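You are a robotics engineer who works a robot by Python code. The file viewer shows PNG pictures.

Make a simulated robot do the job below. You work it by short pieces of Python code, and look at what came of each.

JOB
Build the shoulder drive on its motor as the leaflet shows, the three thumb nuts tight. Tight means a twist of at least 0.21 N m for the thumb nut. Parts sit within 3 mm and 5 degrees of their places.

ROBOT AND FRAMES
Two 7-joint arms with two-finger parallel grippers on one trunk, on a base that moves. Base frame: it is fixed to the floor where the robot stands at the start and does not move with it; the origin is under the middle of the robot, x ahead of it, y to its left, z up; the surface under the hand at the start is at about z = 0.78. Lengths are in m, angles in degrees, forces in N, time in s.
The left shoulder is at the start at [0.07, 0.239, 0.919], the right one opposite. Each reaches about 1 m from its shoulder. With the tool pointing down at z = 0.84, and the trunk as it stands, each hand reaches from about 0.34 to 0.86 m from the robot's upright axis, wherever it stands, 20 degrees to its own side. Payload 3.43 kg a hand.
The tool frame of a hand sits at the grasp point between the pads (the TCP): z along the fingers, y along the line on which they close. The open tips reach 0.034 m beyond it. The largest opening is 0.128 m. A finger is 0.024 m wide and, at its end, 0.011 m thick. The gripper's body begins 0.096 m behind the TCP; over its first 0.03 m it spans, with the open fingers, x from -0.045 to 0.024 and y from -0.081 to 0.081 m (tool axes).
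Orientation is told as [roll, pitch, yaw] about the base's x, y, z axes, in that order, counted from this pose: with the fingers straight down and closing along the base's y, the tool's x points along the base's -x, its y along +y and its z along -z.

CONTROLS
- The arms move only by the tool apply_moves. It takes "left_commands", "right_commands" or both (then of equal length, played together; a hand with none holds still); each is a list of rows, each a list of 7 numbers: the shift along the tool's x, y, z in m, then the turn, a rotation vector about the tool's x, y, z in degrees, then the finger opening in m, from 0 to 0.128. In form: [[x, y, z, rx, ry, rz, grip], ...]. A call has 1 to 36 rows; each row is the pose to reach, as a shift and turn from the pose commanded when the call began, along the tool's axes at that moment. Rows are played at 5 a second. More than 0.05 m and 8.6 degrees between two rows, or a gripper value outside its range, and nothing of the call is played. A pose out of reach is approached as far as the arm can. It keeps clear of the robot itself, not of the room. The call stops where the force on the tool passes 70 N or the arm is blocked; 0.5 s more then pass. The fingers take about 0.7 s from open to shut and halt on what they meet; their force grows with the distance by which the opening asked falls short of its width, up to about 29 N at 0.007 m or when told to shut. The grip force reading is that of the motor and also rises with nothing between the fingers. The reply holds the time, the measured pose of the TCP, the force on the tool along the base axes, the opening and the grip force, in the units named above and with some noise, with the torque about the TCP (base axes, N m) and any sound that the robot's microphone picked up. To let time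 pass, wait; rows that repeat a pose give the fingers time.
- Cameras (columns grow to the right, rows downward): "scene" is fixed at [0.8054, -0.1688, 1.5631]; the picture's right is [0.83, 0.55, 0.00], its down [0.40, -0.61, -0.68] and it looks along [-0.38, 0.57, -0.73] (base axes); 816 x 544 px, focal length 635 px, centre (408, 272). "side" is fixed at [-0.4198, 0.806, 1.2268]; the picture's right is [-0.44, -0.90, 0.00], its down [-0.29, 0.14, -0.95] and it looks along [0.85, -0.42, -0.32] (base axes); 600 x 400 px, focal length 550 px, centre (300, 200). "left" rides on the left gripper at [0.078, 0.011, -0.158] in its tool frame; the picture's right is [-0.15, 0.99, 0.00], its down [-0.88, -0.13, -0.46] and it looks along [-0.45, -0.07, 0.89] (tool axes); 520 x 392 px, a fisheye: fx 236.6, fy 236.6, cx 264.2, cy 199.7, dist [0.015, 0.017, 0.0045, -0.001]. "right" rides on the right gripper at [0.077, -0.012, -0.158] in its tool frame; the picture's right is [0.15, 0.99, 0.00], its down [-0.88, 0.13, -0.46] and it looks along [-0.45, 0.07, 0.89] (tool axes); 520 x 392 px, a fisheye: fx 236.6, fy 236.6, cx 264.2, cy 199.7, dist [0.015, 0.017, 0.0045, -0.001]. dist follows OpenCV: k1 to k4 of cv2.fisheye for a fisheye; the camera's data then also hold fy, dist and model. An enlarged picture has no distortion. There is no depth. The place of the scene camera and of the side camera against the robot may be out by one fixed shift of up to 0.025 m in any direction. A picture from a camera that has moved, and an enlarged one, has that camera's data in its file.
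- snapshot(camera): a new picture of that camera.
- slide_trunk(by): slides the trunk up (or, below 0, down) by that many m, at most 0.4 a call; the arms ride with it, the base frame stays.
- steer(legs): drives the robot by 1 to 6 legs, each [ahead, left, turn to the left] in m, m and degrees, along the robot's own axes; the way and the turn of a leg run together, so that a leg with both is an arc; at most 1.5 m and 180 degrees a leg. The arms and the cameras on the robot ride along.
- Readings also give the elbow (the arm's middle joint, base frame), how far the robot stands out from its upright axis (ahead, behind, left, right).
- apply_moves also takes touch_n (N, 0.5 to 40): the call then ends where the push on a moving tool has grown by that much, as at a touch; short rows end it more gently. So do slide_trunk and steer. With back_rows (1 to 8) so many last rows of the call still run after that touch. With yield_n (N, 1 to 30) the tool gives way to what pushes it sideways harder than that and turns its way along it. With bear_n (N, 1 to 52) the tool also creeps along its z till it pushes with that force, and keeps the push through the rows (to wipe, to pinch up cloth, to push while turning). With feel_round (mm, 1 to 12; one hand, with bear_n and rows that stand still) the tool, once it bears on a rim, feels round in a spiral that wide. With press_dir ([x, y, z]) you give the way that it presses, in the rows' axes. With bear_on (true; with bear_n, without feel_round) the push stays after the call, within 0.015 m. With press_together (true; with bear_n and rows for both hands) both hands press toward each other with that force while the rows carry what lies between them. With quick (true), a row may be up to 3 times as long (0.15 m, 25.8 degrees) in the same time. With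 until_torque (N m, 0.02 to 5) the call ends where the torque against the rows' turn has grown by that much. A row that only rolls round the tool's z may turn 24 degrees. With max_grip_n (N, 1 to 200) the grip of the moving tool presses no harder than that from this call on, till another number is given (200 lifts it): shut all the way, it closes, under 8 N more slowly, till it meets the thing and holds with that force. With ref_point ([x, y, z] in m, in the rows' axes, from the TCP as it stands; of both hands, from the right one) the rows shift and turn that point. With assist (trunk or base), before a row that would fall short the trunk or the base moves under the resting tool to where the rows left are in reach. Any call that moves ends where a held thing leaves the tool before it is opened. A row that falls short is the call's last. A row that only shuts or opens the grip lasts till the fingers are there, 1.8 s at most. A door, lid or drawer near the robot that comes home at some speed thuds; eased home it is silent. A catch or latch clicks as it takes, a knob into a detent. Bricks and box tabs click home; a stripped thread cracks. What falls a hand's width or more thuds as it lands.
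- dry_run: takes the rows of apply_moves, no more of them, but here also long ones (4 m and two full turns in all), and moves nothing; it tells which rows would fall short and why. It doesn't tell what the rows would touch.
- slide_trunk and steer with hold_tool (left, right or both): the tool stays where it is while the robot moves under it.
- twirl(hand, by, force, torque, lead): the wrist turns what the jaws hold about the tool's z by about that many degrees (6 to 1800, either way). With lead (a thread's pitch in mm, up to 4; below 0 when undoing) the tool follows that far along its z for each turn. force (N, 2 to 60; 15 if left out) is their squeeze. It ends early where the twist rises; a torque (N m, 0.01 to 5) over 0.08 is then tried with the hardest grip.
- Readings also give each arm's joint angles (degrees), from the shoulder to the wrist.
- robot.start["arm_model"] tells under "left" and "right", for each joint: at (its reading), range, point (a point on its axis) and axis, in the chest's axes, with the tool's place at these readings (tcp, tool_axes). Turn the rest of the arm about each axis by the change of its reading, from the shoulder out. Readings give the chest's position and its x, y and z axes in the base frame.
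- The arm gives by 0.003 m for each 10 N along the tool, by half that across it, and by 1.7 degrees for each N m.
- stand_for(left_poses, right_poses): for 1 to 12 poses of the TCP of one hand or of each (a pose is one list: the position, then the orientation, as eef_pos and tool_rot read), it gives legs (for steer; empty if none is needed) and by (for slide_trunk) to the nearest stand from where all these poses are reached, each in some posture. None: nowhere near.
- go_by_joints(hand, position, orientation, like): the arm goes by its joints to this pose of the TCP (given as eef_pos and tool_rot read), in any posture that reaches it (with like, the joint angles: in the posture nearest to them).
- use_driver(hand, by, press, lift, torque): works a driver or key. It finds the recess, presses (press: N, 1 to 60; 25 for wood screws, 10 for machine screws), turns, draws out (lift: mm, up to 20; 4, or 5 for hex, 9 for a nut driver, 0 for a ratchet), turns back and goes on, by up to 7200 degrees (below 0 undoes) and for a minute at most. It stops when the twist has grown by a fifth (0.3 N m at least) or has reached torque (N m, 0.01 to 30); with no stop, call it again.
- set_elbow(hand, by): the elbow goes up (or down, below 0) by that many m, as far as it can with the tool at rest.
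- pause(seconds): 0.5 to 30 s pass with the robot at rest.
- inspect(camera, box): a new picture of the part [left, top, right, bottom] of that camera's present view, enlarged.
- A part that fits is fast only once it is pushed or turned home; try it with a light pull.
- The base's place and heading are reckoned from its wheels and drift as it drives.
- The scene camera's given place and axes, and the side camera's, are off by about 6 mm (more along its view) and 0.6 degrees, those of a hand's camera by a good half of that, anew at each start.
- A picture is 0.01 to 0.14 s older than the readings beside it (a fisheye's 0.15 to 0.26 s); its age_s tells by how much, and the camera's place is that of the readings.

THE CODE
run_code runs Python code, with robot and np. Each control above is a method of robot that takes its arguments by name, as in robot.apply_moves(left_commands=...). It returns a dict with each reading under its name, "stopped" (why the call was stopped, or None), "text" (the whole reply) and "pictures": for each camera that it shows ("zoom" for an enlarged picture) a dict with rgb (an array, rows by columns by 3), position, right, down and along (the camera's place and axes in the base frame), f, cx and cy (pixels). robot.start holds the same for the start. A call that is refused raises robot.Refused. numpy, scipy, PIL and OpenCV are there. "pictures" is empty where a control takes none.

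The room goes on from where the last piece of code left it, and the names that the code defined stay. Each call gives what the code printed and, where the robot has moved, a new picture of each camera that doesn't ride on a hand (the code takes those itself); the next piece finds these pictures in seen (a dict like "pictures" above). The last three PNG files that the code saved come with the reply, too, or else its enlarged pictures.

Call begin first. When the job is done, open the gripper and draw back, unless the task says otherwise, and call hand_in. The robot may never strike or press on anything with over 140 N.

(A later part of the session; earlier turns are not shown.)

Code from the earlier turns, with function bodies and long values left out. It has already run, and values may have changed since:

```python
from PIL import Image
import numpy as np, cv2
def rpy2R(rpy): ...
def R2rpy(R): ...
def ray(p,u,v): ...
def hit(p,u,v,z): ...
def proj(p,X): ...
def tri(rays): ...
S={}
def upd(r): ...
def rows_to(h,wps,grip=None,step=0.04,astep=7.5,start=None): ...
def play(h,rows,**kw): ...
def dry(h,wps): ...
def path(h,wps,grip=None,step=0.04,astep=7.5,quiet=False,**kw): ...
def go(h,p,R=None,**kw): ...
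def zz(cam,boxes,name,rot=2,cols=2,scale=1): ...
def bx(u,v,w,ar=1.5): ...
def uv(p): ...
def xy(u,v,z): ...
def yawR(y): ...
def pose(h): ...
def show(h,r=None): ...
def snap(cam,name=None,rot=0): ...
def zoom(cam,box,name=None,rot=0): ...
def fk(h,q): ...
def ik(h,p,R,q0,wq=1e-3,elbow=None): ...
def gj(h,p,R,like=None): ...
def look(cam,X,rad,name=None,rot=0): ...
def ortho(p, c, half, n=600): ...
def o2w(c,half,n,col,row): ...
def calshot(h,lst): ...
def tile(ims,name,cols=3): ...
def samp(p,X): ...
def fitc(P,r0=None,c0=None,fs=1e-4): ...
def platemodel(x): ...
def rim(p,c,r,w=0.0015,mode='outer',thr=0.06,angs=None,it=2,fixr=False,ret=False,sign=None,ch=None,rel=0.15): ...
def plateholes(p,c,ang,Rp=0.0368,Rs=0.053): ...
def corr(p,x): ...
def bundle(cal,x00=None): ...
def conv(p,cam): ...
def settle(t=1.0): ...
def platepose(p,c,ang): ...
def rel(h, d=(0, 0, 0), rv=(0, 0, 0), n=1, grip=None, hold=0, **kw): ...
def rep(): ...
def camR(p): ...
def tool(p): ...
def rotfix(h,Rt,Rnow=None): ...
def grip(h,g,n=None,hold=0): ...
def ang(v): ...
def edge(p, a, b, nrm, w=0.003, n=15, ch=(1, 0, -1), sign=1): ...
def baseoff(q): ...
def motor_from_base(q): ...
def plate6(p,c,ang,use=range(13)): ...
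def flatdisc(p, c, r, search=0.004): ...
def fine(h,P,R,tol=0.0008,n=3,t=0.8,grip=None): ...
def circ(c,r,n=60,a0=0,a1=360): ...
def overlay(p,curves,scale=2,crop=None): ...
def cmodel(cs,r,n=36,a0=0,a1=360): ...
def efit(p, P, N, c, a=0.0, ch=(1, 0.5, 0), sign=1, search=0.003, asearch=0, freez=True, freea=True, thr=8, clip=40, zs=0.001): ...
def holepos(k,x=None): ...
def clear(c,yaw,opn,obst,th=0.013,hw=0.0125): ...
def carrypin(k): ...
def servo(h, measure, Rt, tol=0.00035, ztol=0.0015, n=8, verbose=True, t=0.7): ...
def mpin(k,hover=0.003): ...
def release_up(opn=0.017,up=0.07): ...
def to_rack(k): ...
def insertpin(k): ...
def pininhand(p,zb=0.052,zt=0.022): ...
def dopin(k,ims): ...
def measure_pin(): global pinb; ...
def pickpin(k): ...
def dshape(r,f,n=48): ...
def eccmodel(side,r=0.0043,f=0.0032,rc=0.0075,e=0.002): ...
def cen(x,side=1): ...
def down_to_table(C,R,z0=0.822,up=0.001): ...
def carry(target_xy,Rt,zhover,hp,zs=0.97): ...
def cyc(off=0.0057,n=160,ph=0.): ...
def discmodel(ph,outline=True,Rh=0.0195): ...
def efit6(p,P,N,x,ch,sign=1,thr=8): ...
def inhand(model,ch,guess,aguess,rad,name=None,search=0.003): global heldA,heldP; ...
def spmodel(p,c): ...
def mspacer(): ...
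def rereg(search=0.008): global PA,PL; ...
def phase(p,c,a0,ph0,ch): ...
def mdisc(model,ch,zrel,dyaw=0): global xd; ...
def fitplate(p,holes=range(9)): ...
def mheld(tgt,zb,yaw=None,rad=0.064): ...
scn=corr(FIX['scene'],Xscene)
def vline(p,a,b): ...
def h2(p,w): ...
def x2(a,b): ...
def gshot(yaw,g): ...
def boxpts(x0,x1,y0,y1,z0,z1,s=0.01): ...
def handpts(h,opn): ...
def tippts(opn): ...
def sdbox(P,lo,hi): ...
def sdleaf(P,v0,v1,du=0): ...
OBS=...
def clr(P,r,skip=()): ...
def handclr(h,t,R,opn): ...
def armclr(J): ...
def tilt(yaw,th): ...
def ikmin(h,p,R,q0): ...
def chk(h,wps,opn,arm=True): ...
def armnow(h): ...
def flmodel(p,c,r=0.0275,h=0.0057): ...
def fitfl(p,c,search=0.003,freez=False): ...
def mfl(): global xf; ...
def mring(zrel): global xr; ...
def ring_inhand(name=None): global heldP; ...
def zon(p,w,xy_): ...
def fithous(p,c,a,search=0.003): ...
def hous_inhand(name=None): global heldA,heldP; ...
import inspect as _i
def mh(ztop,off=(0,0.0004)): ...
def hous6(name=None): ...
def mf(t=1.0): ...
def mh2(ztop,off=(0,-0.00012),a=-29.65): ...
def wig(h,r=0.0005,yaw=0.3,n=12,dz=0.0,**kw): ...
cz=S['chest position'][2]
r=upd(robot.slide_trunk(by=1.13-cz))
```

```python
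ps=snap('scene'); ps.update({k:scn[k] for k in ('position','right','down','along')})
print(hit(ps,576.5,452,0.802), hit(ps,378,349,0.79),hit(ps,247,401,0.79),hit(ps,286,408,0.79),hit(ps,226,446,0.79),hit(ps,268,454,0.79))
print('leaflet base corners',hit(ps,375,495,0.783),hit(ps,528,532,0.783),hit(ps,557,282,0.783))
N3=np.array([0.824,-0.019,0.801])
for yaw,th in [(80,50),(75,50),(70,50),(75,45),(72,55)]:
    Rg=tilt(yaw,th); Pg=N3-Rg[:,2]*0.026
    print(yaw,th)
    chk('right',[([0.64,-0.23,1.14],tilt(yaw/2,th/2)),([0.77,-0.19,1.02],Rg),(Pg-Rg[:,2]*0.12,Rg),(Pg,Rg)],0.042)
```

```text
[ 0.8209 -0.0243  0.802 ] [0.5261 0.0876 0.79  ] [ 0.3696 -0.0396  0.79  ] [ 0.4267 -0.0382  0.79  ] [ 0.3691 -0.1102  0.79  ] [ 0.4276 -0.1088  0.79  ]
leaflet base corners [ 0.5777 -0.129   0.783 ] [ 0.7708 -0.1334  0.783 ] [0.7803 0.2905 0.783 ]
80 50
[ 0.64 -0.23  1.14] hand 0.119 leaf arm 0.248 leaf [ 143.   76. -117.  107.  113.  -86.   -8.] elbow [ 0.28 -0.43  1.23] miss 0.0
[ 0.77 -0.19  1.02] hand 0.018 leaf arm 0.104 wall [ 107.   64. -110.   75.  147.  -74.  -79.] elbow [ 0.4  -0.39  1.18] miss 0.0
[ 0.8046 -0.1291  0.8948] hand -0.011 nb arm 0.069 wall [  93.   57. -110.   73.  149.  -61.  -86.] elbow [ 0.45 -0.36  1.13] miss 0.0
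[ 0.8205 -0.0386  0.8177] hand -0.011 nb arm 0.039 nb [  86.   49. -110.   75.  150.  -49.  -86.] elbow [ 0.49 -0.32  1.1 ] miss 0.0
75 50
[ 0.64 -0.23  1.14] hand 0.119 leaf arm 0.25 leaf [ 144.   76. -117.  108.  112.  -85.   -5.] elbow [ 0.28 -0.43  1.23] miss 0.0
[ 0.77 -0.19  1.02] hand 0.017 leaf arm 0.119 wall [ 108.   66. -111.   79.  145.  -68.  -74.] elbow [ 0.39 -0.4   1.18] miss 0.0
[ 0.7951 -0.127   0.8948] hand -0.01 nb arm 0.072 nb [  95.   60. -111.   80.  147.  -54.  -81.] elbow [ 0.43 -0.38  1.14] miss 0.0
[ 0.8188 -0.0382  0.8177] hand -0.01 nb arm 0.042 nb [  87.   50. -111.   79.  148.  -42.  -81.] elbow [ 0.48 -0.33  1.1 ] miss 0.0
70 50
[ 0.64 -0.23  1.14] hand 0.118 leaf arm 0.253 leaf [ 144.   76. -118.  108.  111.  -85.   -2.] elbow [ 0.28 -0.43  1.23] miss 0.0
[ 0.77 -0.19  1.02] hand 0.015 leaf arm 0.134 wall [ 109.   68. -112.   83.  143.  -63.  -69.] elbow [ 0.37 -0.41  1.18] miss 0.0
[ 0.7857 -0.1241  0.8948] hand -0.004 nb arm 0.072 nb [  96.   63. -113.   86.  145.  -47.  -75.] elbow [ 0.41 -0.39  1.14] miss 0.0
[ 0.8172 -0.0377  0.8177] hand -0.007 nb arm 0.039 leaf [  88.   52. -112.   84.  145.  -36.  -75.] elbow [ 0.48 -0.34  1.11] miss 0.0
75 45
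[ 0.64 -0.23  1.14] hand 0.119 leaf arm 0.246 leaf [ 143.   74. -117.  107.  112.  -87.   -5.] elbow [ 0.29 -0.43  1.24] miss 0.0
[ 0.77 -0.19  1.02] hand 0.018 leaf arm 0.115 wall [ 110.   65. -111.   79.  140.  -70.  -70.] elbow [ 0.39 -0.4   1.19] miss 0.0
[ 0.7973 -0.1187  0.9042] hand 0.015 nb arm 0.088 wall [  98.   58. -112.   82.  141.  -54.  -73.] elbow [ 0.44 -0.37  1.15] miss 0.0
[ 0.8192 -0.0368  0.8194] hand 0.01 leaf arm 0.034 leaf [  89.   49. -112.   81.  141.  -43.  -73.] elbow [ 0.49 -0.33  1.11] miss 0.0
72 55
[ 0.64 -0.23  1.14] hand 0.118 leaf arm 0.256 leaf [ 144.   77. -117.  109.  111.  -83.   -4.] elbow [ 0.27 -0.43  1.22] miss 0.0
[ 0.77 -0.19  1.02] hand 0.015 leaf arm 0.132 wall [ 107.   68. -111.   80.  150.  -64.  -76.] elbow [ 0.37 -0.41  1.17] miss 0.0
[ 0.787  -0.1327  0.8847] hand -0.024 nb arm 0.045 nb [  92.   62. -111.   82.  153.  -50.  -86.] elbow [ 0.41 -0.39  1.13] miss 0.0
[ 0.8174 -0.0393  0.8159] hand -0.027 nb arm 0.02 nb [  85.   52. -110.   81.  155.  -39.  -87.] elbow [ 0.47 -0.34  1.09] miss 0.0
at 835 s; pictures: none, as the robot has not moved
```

```python
pr=snap('right')
for nm,w,z in [('bar R',(252,177),0.79),('bar L',(200,171),0.79),('blue R',(170,165),0.79),('blue Rtop',(170,165),0.85),('black post',(257,133),0.79),('white',(265,92),0.79),('leaf corner',(307,142),0.783),('leaf base back',(290,208),0.783),('leaf top',(308,262),1.05)]:
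    print(nm,hit(pr,*w,z))
zoom('right',[90,80,330,290],'r.png');
```

```text
bar R [ 0.6917 -0.2526  0.79  ]
bar L [ 0.693  -0.3907  0.79  ]
blue R [ 0.6857 -0.4753  0.79  ]
blue Rtop [ 0.6622 -0.452   0.85  ]
black post [ 0.5752 -0.2551  0.79  ]
white [ 0.4739 -0.2502  0.79  ]
leaf corner [ 0.5799 -0.1284  0.783 ]
leaf base back [ 0.7719 -0.1358  0.783 ]
leaf top [ 0.7325 -0.136   1.05  ]
at 835 s; pictures: r.png
```

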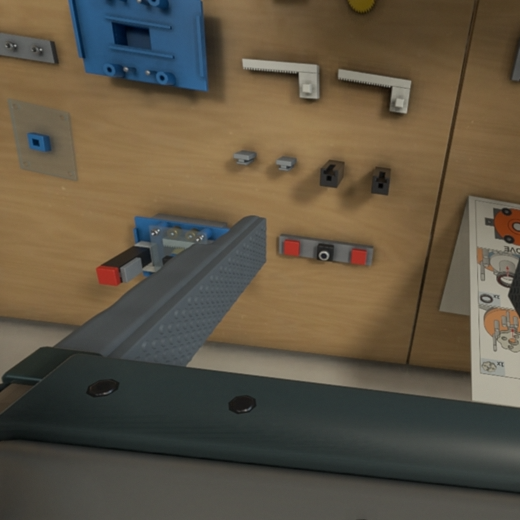

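```python
OBS['nb']=lambda P:sdbox(P,[0.62,-0.70,0.7],[0.78,-0.44,0.94])
OBS['nb2']=lambda P:sdbox(P,[0.66,-0.40,0.7],[0.72,-0.24,0.825])
OBS['nb3']=lambda P:sdbox(P,[0.44,-0.44,0.7],[0.60,-0.235,0.85])
N3=np.array([0.822,-0.022,0.801])
for yaw,th in [(80,50),(76,50),(72,50),(76,54)]:
    Rg=tilt(yaw,th); Pg=N3-Rg[:,2]*0.026
    print(yaw,th)
    wps=[([0.64,-0.25,1.14],tilt(yaw/2,th/2)),([0.765,-0.22,1.02],Rg),(Pg-Rg[:,2]*0.16,Rg),(Pg-Rg[:,2]*0.08,Rg),(Pg,Rg)]
    chk('right',wps,0.042)
Rg=tilt(76,50); Pg=N3-Rg[:,2]*0.026
dry('right',[([0.64,-0.25,1.14],tilt(38,25)),([0.765,-0.22,1.02],Rg),(Pg-Rg[:,2]*0.16,Rg),(Pg-Rg[:,2]*0.08,Rg),(Pg,Rg)]);
```

```text
80 50
[ 0.64 -0.25  1.14] hand 0.13 leaf arm 0.248 leaf [ 144.   77. -117.  105.  113.  -87.  -11.] elbow [ 0.28 -0.43  1.22] miss 0.0
[ 0.765 -0.22   1.02 ] hand 0.045 leaf arm 0.109 wall [ 107.   64. -111.   71.  148.  -77.  -82.] elbow [ 0.4  -0.39  1.18] miss 0.0
[ 0.7973 -0.1623  0.9206] hand 0.034 wall arm 0.076 wall [  97.   59. -111.   72.  150.  -65.  -87.] elbow [ 0.44 -0.37  1.15] miss 0.0
[ 0.8079 -0.102   0.8691] hand 0.023 wall arm 0.066 wall [  92.   54. -112.   75.  151.  -56.  -87.] elbow [ 0.46 -0.35  1.13] miss 0.0
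[ 0.8185 -0.0416  0.8177] hand 0.012 wall arm 0.055 wall [  87.   49. -112.   75.  151.  -48.  -87.] elbow [ 0.49 -0.32  1.1 ] miss 0.0
76 50
[ 0.64 -0.25  1.14] hand 0.129 leaf arm 0.25 leaf [ 144.   77. -118.  105.  112.  -87.   -9.] elbow [ 0.27 -0.43  1.22] miss 0.0
[ 0.765 -0.22   1.02 ] hand 0.044 leaf arm 0.121 wall [ 109.   66. -112.   74.  147.  -73.  -79.] elbow [ 0.38 -0.4   1.18] miss 0.0
[ 0.7875 -0.1603  0.9206] hand 0.044 leaf arm 0.098 wall [  98.   62. -113.   78.  149.  -60.  -83.] elbow [ 0.42 -0.38  1.15] miss 0.0
[ 0.8024 -0.1008  0.8691] hand 0.025 leaf arm 0.084 wall [  93.   57. -113.   79.  149.  -51.  -83.] elbow [ 0.45 -0.36  1.13] miss 0.0
[ 0.8172 -0.0413  0.8177] hand 0.015 leaf arm 0.051 leaf [  88.   50. -112.   79.  150.  -43.  -83.] elbow [ 0.49 -0.33  1.1 ] miss 0.0
72 50
[ 0.64 -0.25  1.14] hand 0.128 leaf arm 0.252 leaf [ 144.   77. -118.  106.  111.  -87.   -6.] elbow [ 0.27 -0.43  1.22] miss 0.0
[ 0.765 -0.22   1.02 ] hand 0.043 leaf arm 0.133 wall [ 110.   68. -113.   78.  146.  -69.  -75.] elbow [ 0.37 -0.41  1.18] miss 0.0
[ 0.778  -0.1575  0.9206] hand 0.043 leaf arm 0.12 wall [ 100.   64. -114.   83.  147.  -54.  -78.] elbow [ 0.4  -0.39  1.15] miss 0.0
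[ 0.7969 -0.0992  0.8691] hand 0.02 leaf arm 0.09 leaf [  94.   59. -114.   84.  147.  -45.  -78.] elbow [ 0.44 -0.37  1.13] miss 0.0
[ 0.8158 -0.0409  0.8177] hand 0.009 leaf arm 0.045 leaf [  88.   52. -113.   82.  148.  -38.  -79.] elbow [ 0.48 -0.34  1.11] miss 0.0
76 54
[ 0.64 -0.25  1.14] hand 0.129 leaf arm 0.253 leaf [ 144.   78. -118.  106.  112.  -85.   -9.] elbow [ 0.27 -0.43  1.22] miss 0.0
[ 0.765 -0.22   1.02 ] hand 0.043 leaf arm 0.123 wall [ 107.   67. -112.   74.  151.  -72.  -82.] elbow [ 0.38 -0.4   1.18] miss 0.0
[ 0.7856 -0.168   0.9103] hand 0.044 leaf arm 0.094 nb [  95.   62. -112.   76.  154.  -60.  -89.] elbow [ 0.41 -0.39  1.14] miss 0.0
[ 0.8013 -0.1052  0.8633] hand 0.024 leaf arm 0.087 wall [  91.   57. -112.   78.  155.  -51.  -89.] elbow [ 0.45 -0.36  1.12] miss 0.0
[ 0.8169 -0.0424  0.8163] hand 0.018 leaf arm 0.061 leaf [  86.   51. -112.   77.  156.  -44.  -90.] elbow [ 0.48 -0.33  1.1 ] miss 0.0
every row is in reach
at 835 s; pictures: scene, side
```

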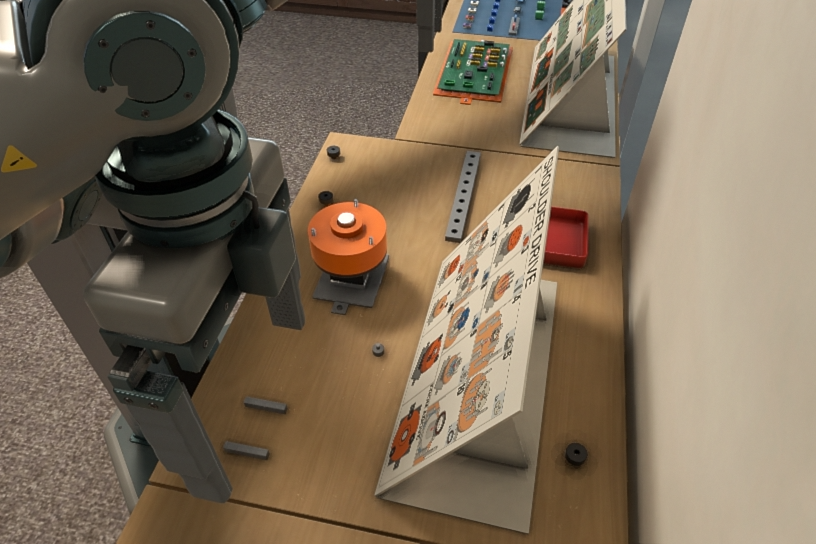

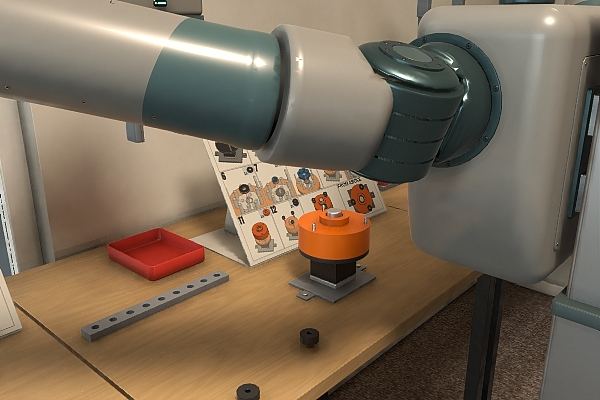

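```python
Rg=tilt(76,52); Pg=N3-Rg[:,2]*0.026
grip('right',0.042)
path('right',[([0.64,-0.25,1.14],tilt(38,26))]); armnow('right')
chk('right',[([0.765,-0.22,1.02],Rg)],0.042)
path('right',[([0.765,-0.22,1.02],Rg)],step=0.03,astep=6); settle(0.5); armnow('right')
chk('right',[(Pg-Rg[:,2]*0.16,Rg),(Pg-Rg[:,2]*0.08,Rg),(Pg,Rg)],0.042)
snap('right','r.png');
```

```text
right pos [ 0.539  -0.2406  1.2024] rpy [-0.   0.2 -0.1] F [0.4 0.5 0. ] M [ 0.    0.   -0.02] open 0.0419 gf 0.0 stop None
right pos [ 0.6387 -0.2502  1.1399] rpy [ -0.1 -26.2  37.9] F [ 0.1  0.2 -1. ] M [-0.03  0.03  0.01] open 0.0419 gf 0.0 stop None
  joints [144.2, 78.3, -117.0, 105.8, 111.6, -86.4, -8.9] elbow [ 0.266 -0.432  1.214] arm clear (np.float64(0.25629136753057585), 'leaf') hand clear (np.float64(0.1301155912170032), 'leaf')
[ 0.765 -0.22   1.02 ] hand 0.044 leaf arm 0.122 wall [ 108.   66. -112.   74.  149.  -73.  -80.] elbow [ 0.38 -0.4   1.18] miss 0.0
right pos [ 0.766  -0.2194  1.0203] rpy [  0.2 -52.1  75.9] F [-0.5 -0.1  0.4] M [ 0.02 -0.02  0.01] open 0.0419 gf 0.0 stop None
  joints [109.2, 66.3, -113.7, 73.8, 150.2, -72.5, -80.7] elbow [ 0.382 -0.395  1.184] arm clear (np.float64(0.12179710243323465), 'wall') hand clear (np.float64(0.04668898524977918), 'leaf')
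[ 0.7865 -0.1642  0.9155] hand 0.045 leaf arm 0.101 wall [  98.   62. -114.   77.  152.  -59.  -86.] elbow [ 0.42 -0.39  1.15] miss 0.0
[ 0.8018 -0.103   0.8663] hand 0.025 leaf arm 0.085 wall [  93.   57. -114.   79.  153.  -50.  -87.] elbow [ 0.45 -0.36  1.13] miss 0.0
[ 0.817  -0.0419  0.817 ] hand 0.018 leaf arm 0.056 leaf [  88.   50. -114.   78.  154.  -43.  -87.] elbow [ 0.49 -0.33  1.1 ] miss 0.0
at 842 s; pictures: scene, side, r.png
```

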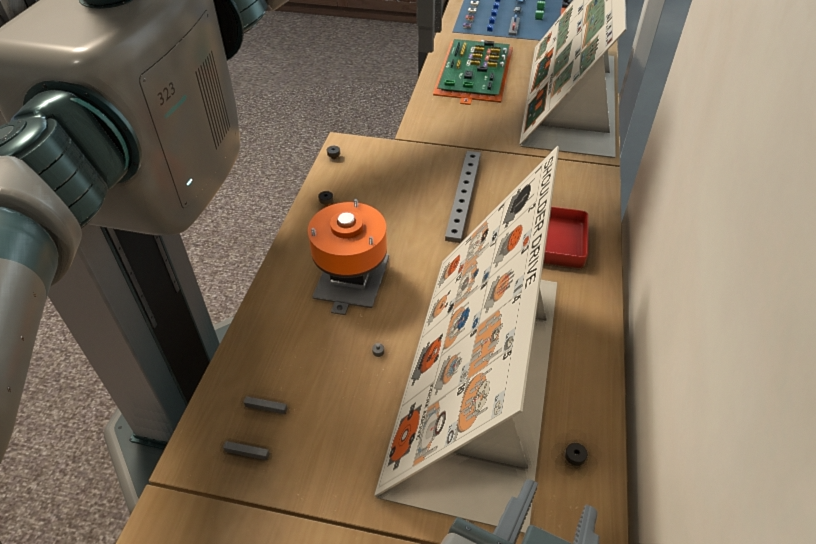

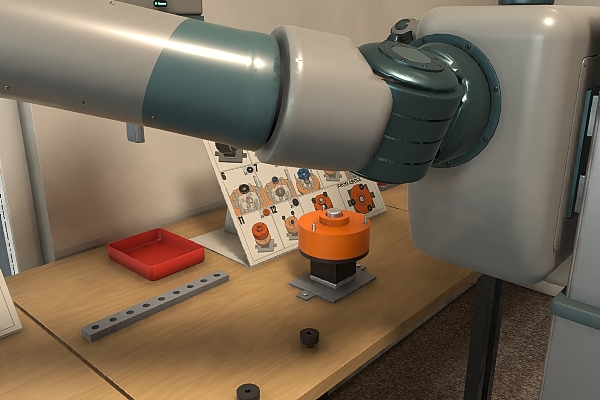

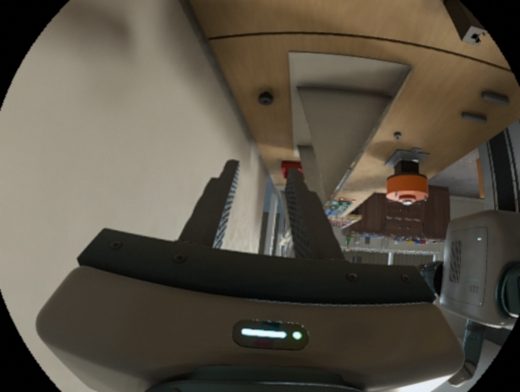

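```python
V=[]
V.append(look('right',[0.822,-0.022,0.795],0.03,'a.png'))
path('right',[(Pg-Rg[:,2]*0.16,Rg)],step=0.025); settle(0.6); armnow('right')
V.append(look('right',[0.822,-0.022,0.795],0.03,'b.png'))
path('right',[(Pg-Rg[:,2]*0.07,Rg)],step=0.015,touch_n=6); settle(0.6); armnow('right')
V.append(look('right',[0.822,-0.022,0.805],0.06,'c.png'))
snap('right','r.png');
Image.fromarray(np.hstack([V[0]['rgb'],V[1]['rgb']])).save('b.png')
```

```text
right pos [ 0.7869 -0.1628  0.9142] rpy [  0.2 -52.   75.8] F [ 0.7  0.2 -0.2] M [-0.    0.02  0.01] open 0.0419 gf 0.0 stop None
  joints [92.7, 63.0, -105.3, 77.1, 147.3, -61.0, -82.9] elbow [ 0.412 -0.386  1.129] arm clear (np.float64(0.10223455704575939), 'wall') hand clear (np.float64(0.04917606053883794), 'wall')
right pos [ 0.8055 -0.0958  0.8625] rpy [ -0.7 -51.8  76.7] F [ 0.8  0.2 -0.8] M [-0.01  0.    0.01] open 0.0419 gf 0.0 stop None
  joints [84.2, 57.9, -100.0, 79.6, 142.7, -52.3, -80.1] elbow [ 0.442 -0.363  1.101] arm clear (np.float64(0.08589343775490259), 'wall') hand clear (np.float64(0.0269949427629559), 'leaf')
at 849 s; pictures: scene, side, c.png, r.png, b.png
```

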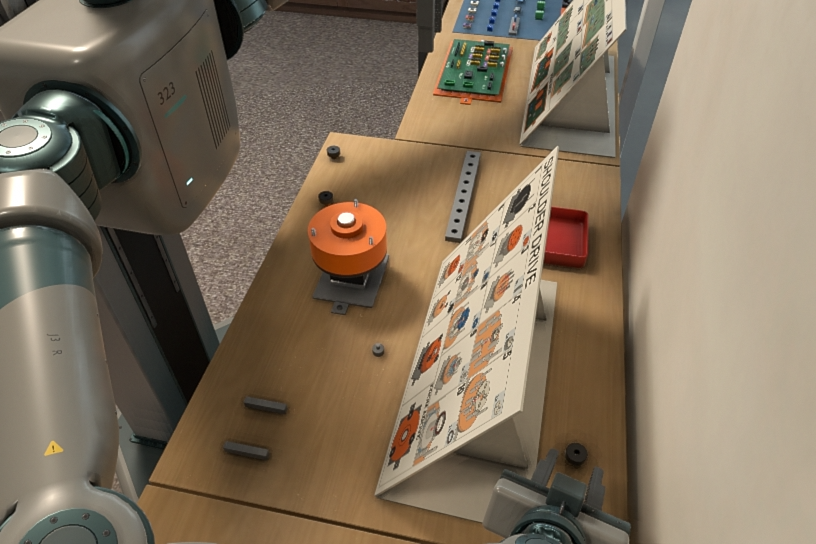

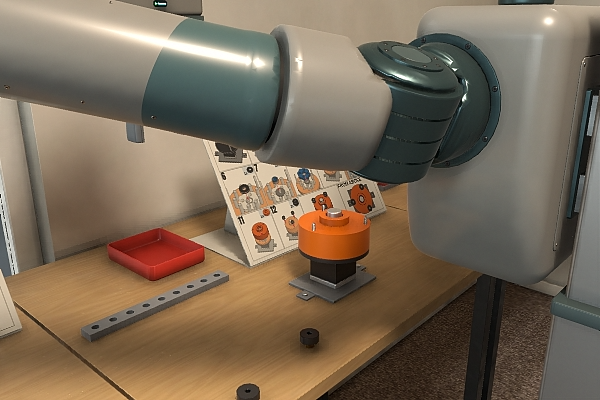

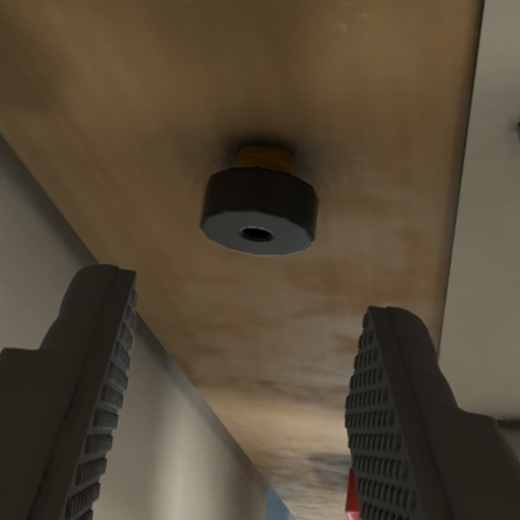

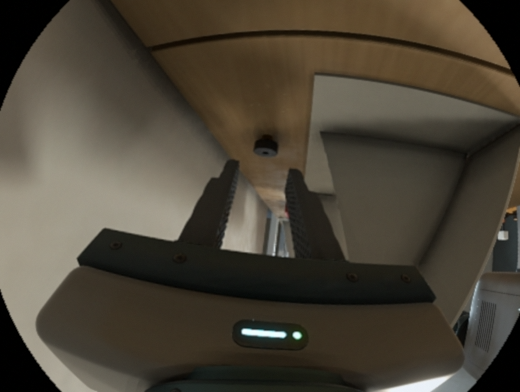

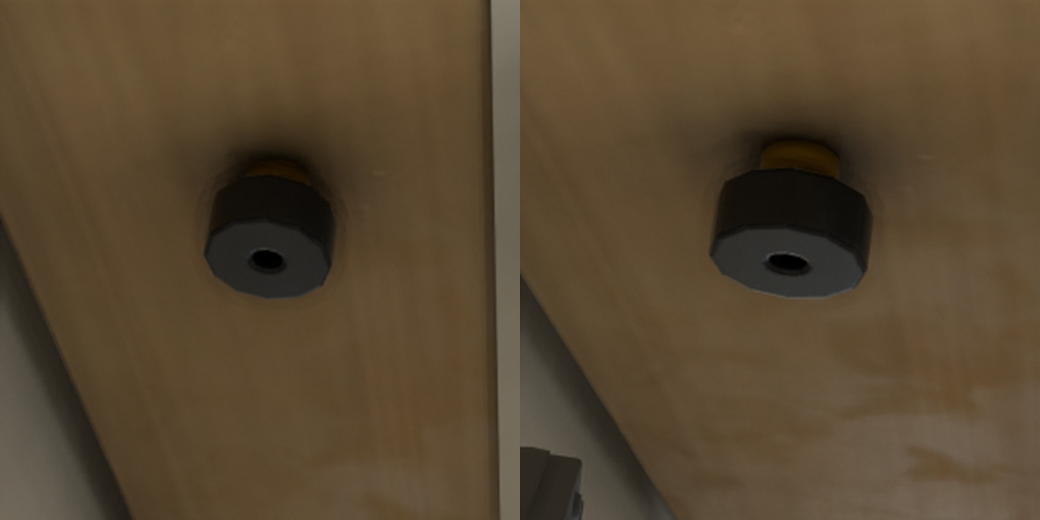

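```python
rs=[ray(V[0],268,260),ray(V[1],789-520,263),ray(V[2],256.5,233)]
pz=look('scene',[0.822,-0.022,0.80],0.07,'s.png')
X,e=tri(rs); print('right cam',X,e)
X2,e=tri(rs+[ray(ps,576.5,452)]); print('with scene',X2,e)
t,R=pose('right')
# fingertip inner corners (camera side), in the tool frame
for w in [(137,271),(369,307)]:
    o,d=ray(V[2],*w); o=R.T@(o-t); d=R.T@d
    s=(0.0335-o[2])/d[2]; print('tip',(o+s*d)*1e3)
print('nut in tool',R.T@(X-t)*1e3, R.T@(X2-t)*1e3)
# width of the knob
a=hit(V[2],200,224,X[2]); b=hit(V[2],315,241,X[2]); print('dia',np.linalg.norm(a-b))
Image.fromarray(overlay(V[2],[circ(X,0.0145),circ([X[0],X[1],0.781],0.007)],2)).save('c.png')
```

```text
right cam [ 0.8201 -0.0288  0.7981] [np.float64(0.00135773856151689), np.float64(0.0010443757916572237), np.float64(0.0023868869359825115)]
with scene [ 0.8221 -0.0199  0.7934] [np.float64(0.0020097873408441544), np.float64(0.0011437624010527535), np.float64(0.0024073953335207003), np.float64(0.0004903360895123683)]
tip [ 14.7639 -23.2724  33.5   ]
tip [14.2135 20.1152 33.5   ]
nut in tool [ 8.5385  2.323  93.7004] [  6.5851   2.5971 103.6837]
dia 0.027499941147494638
at 849 s; pictures: s.png, c.png
```

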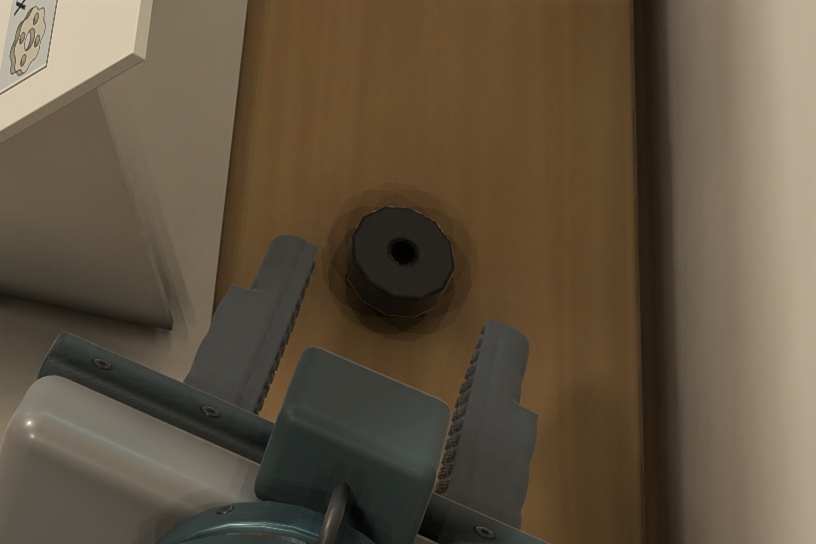

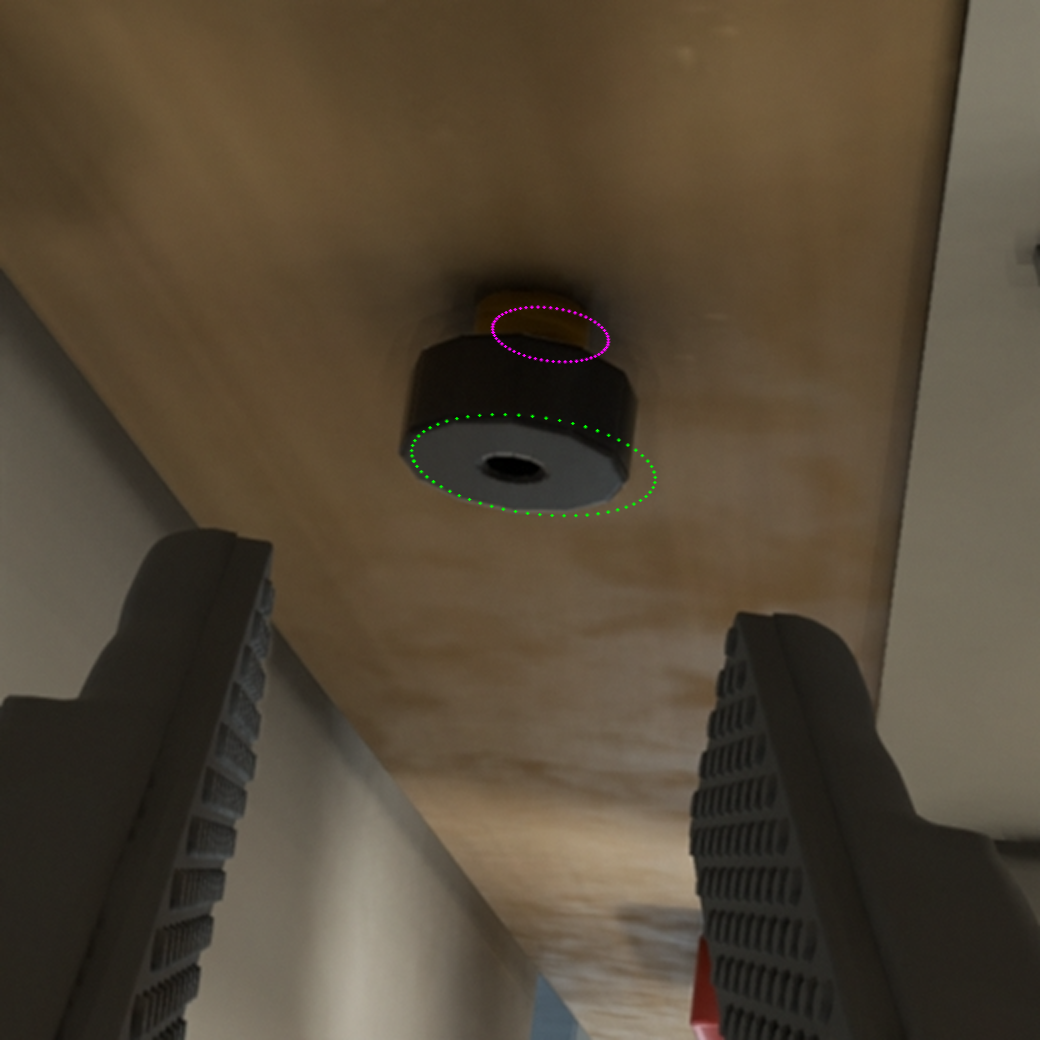

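```python
def nut_in_tool(pr,wn,wt,pz,zn,zt,opn):
    t,R=pose('right'); rays=[]
    for p,n_,tips,x0 in ((pr,wn,wt,0.0105),(pz,zn,zt,-0.0095)):
        M=t+R@np.array([x0,0,0.0335]); 
        o,d1=ray(p,*tips[0]); _,d2=ray(p,*tips[1]); dm=(d1+d2); dm/=np.linalg.norm(dm)
        off=M-(o+dm*((M-o)@dm)); print('  offset',(R.T@off*1e3).round(1))
        o,d=ray(p,*n_); rays.append((o+off,d))
    X,e=tri(rays); print('  nut',X,'in tool',(R.T@(X-t)*1e3).round(1),np.round(e,4)); return X
pz.update({}) 
Xn=nut_in_tool(V[2],(256.5,233),[(137,271),(369,307)],pz,(403,251),[(317,246),(487,324)],0.042)
print('scene dia',np.linalg.norm(hit(pz,352,243,0.802)-hit(pz,454,258,0.802)))
```

```text
offset [-3.6  1.6 -1.3]
  offset [ 8.2 -4.2 -3.4]
  nut [ 0.8213 -0.0279  0.8019] in tool [ 4.9  1.3 92.2] [0.0003 0.0003]
scene dia 0.027540587796962397
at 849 s; pictures: none, as the robot has not moved
```

```python
N3=np.array([Xn[0],Xn[1],0.8005]); Pg=N3-Rg[:,2]*0.025
chk('right',[(Pg-Rg[:,2]*0.025,Rg),(Pg,Rg)],0.042)
path('right',[(Pg-Rg[:,2]*0.025,Rg)],step=0.008,touch_n=5); settle(0.6); fine('right',Pg-Rg[:,2]*0.025,Rg); show('right'); armnow('right')
pr=look('right',[0.822,-0.028,0.803],0.045,'c.png'); pz=look('scene',[0.822,-0.028,0.80],0.07,'s.png'); snap('right','r.png');
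```

```text
[ 0.8118 -0.0662  0.8313] hand 0.018 leaf arm 0.075 wall [  81.   54. -100.   78.  143.  -49.  -81.] elbow [ 0.46 -0.35  1.08] miss 0.0
[ 0.8166 -0.047   0.8159] hand 0.018 leaf arm 0.062 leaf [  80.   52. -100.   78.  143.  -47.  -81.] elbow [ 0.47 -0.34  1.07] miss 0.0
right pos [ 0.8103 -0.0653  0.8315] rpy [  0.  -52.3  76. ] F [ 0.1  0.5 -0.5] M [0.02 0.02 0.  ] open 0.0419 gf 0.0 stop None
right pos [ 0.8116 -0.0659  0.8312] rpy [  0.5 -51.6  75.6] F [ 0.  -0.4  0.4] M [0.01 0.01 0.03] open 0.0419 gf 0.1 stop None
  joints [80.3, 54.6, -98.5, 78.5, 141.4, -49.6, -79.5] elbow [ 0.458 -0.348  1.084] arm clear (np.float64(0.07637232994529246), 'leaf') hand clear (np.float64(0.018162846363837904), 'leaf')
at 853 s; pictures: scene, side, c.png, s.png, r.png
```

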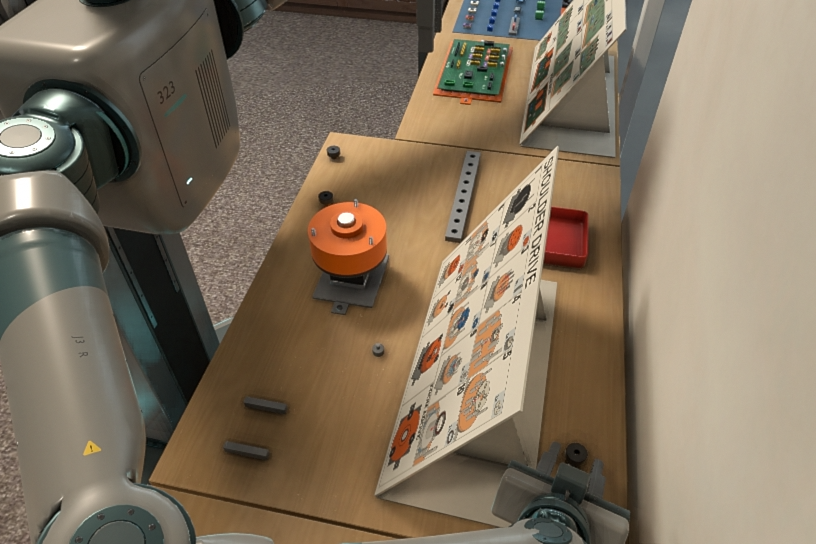

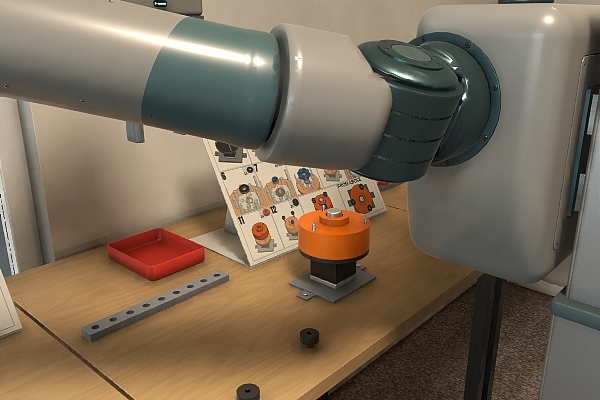

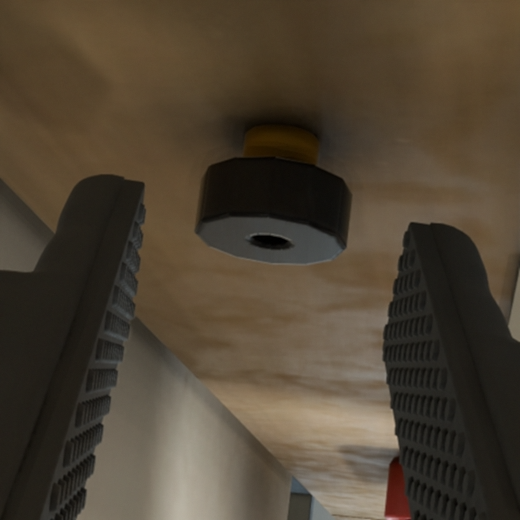

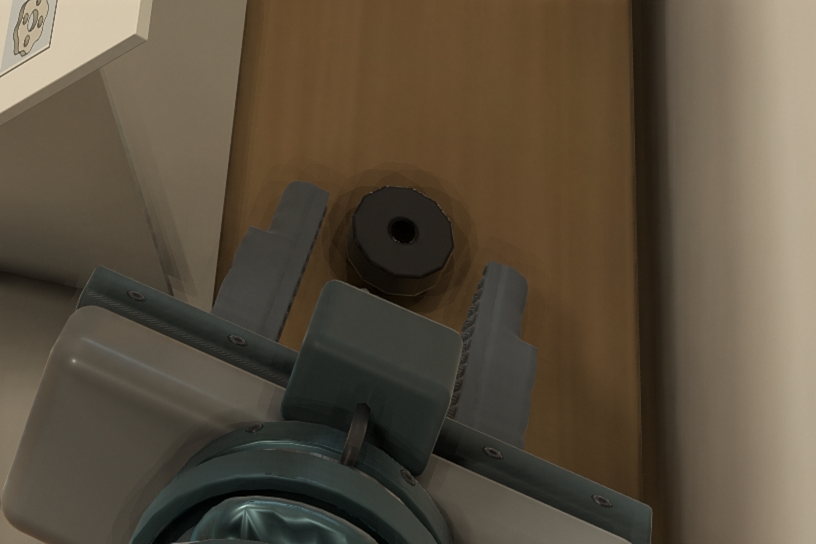

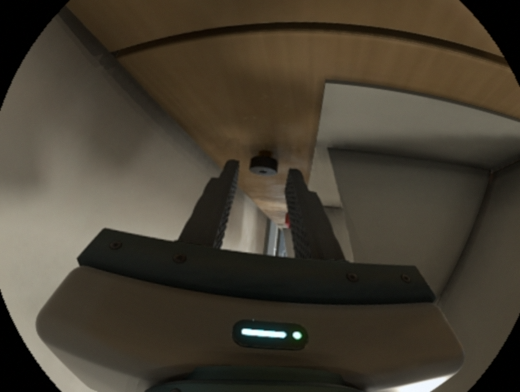

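```python
Xn=nut_in_tool(pr,(269,241),[(144,182),(411,223)],pz,(403,230),[(330,193),(488,265)],0.042)
t,R=pose('right'); N3=np.array([Xn[0],Xn[1],0.8005]); Pg=N3-Rg[:,2]*0.025; print(Pg-t)
r=rel('right',Pg-t,n=6,touch_n=4); settle(0.6); show('right'); print(r['stopped']); armnow('right')
pr=look('right',[0.822,-0.028,0.803],0.045,'c.png'); pz=look('scene',[0.822,-0.028,0.80],0.07,'s.png')
```

```text
offset [-4.1  0.9 -1.4]
  offset [ 7.1 -3.  -2.8]
  nut [ 0.8208 -0.0264  0.802 ] in tool [-2.3  0.5 49.9] [0.0001 0.0001]
[ 0.0044  0.0204 -0.0153]
right pos [ 0.814  -0.048   0.8155] rpy [  0.5 -51.6  75.6] F [-0.2 -0.3  0.6] M [ 0.   -0.02 -0.02] open 0.0419 gf 0.0 stop None
None
  joints [78.6, 52.7, -98.1, 78.3, 140.7, -47.5, -79.1] elbow [ 0.47  -0.339  1.069] arm clear (np.float64(0.06250459617472683), 'leaf') hand clear (np.float64(0.016091708717639666), 'leaf')
at 855 s; pictures: scene, side, c.png, s.png
```

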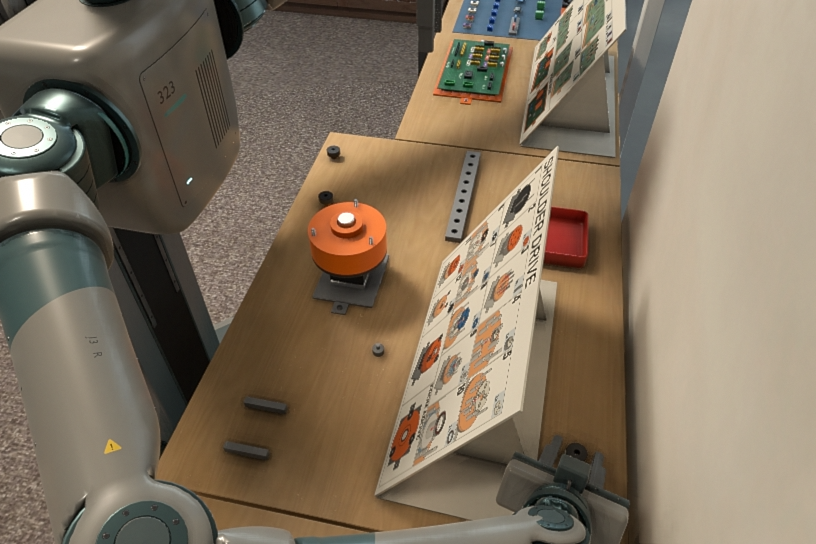

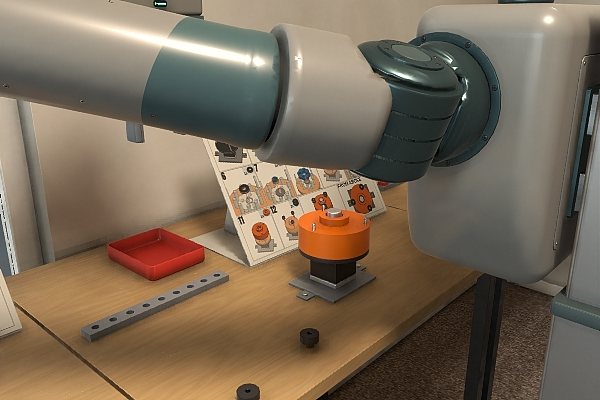

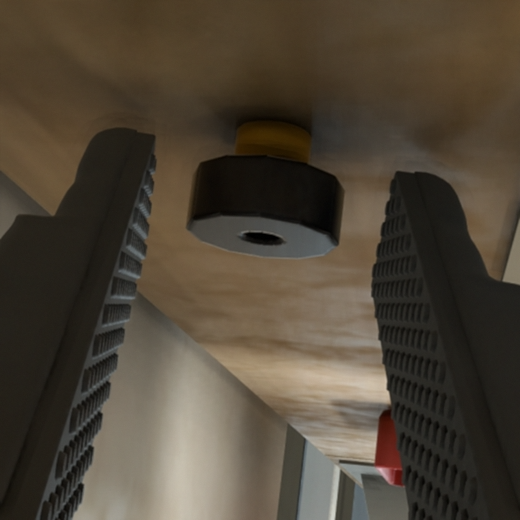

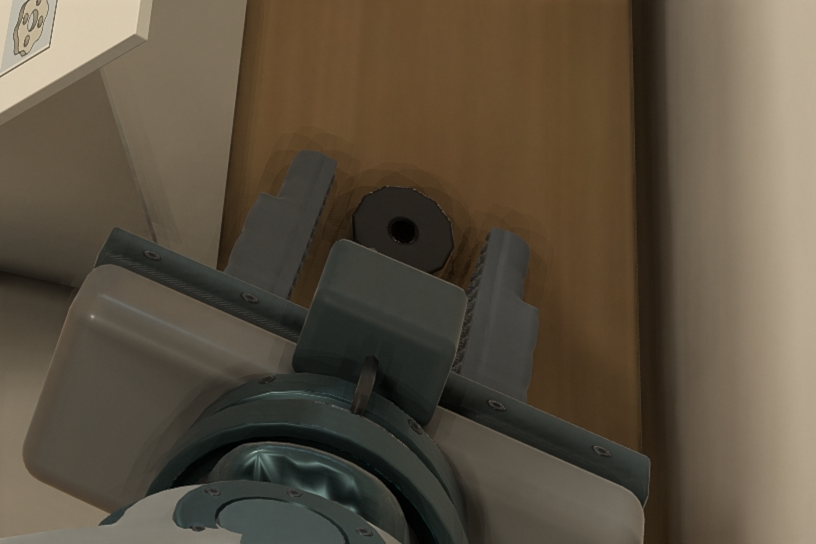

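```python
Xn=nut_in_tool(pr,(262,238),[(155,134),(396,172)],pz,(403,230),[(337,160),(491,230)],0.042)
t,R=pose('right'); N3=np.array([Xn[0],Xn[1],0.8005]); Pg=N3-R[:,2]*0.024; d=Pg-t; d[2]=max(d[2],-0.0003); print(d)
r=rel('right',d,n=2,touch_n=4); settle(0.6); show('right')
pr=look('right',[0.822,-0.028,0.803],0.045,'c.png'); pz=look('scene',[0.822,-0.028,0.80],0.07,'s.png')
```

```text
offset [-3.3  2.6 -1.2]
  offset [ 8.8 -2.2 -3.3]
  nut [ 0.8194 -0.0282  0.8022] in tool [-2.3 -0.5 24.4] [0.0001 0.0001]
[ 0.0009  0.0015 -0.0001]
right pos [ 0.8159 -0.0463  0.8159] rpy [  0.5 -51.6  75.7] F [-0.2 -0.3  0. ] M [ 0.02 -0.01  0.  ] open 0.0419 gf 0.0 stop None
at 857 s; pictures: scene, side, c.png, s.png
```

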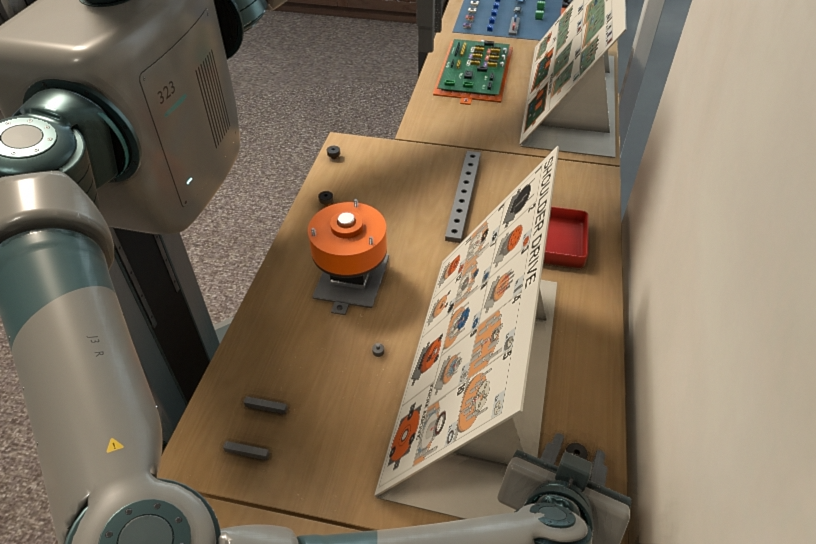

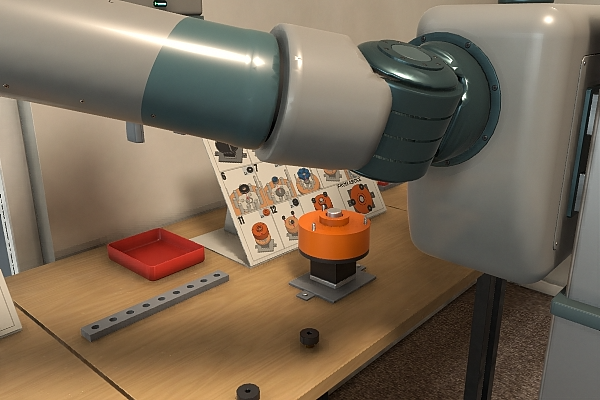

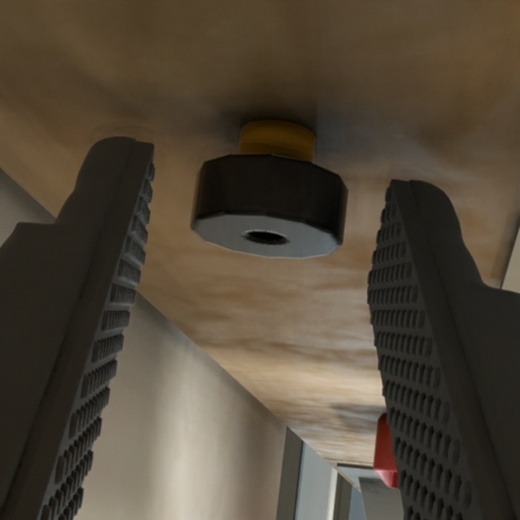

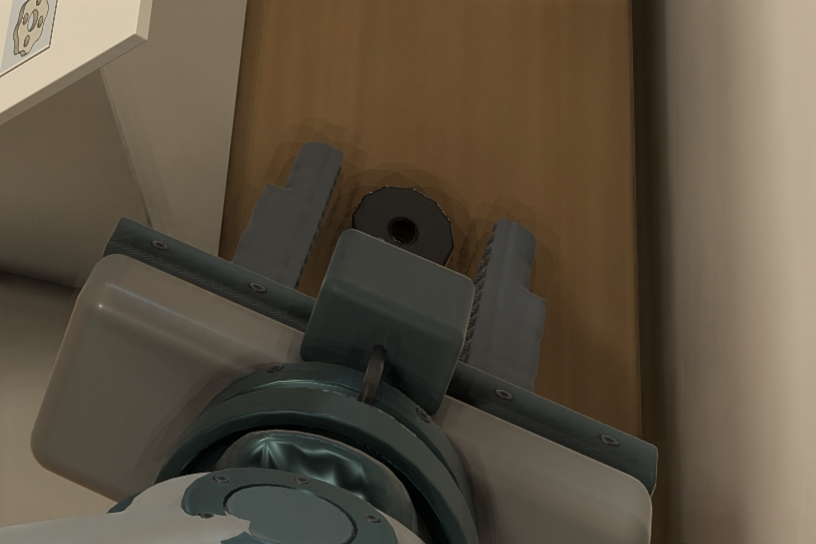

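```python
grip('right',0.0,6,hold=2); grip('right',0.0,20,hold=1); settle(0.3)
ZG3=pose('right')[0][2]; RG3=pose('right')[1].copy()
pr=look('right',[0.822,-0.028,0.803],0.045,'b.png')
r=rel('right',np.array([0,0,0.008])-pose('right')[1][:,2]*0.015,n=4,touch_n=6); settle(0.4); show('right')
t,R=pose('right'); pr=look('right',t+R@[0,0,0.025],0.045,'c.png')
```

```text
right pos [ 0.8156 -0.0464  0.8154] rpy [  0.2 -51.9  76.1] F [ 0.1  0.2 -0.1] M [ 0.02 -0.05 -0.01] open 0.0273 gf 4.3 stop None
right pos [ 0.8163 -0.0454  0.816 ] rpy [  0.2 -51.8  75.8] F [ 0.3 -0.4 -0.1] M [-0.02 -0.05  0.  ] open 0.0269 gf 18.9 stop None
Traceback (most recent call last):
  File "code131", line 1, in <module>
    grip('right',0.0,6,hold=2); grip('right',0.0,20,hold=1); settle(0.3)
                                                             ~~~~~~^^^^^
  File "code18", line 8, in settle
    def settle(t=1.0): return upd(robot.pause(seconds=t))
                                  ~~~~~~~~~~~^^^^^^^^^^^
Refused: 0.3 is not a number from 0.5 to 30
at 859 s; pictures: scene, side
```

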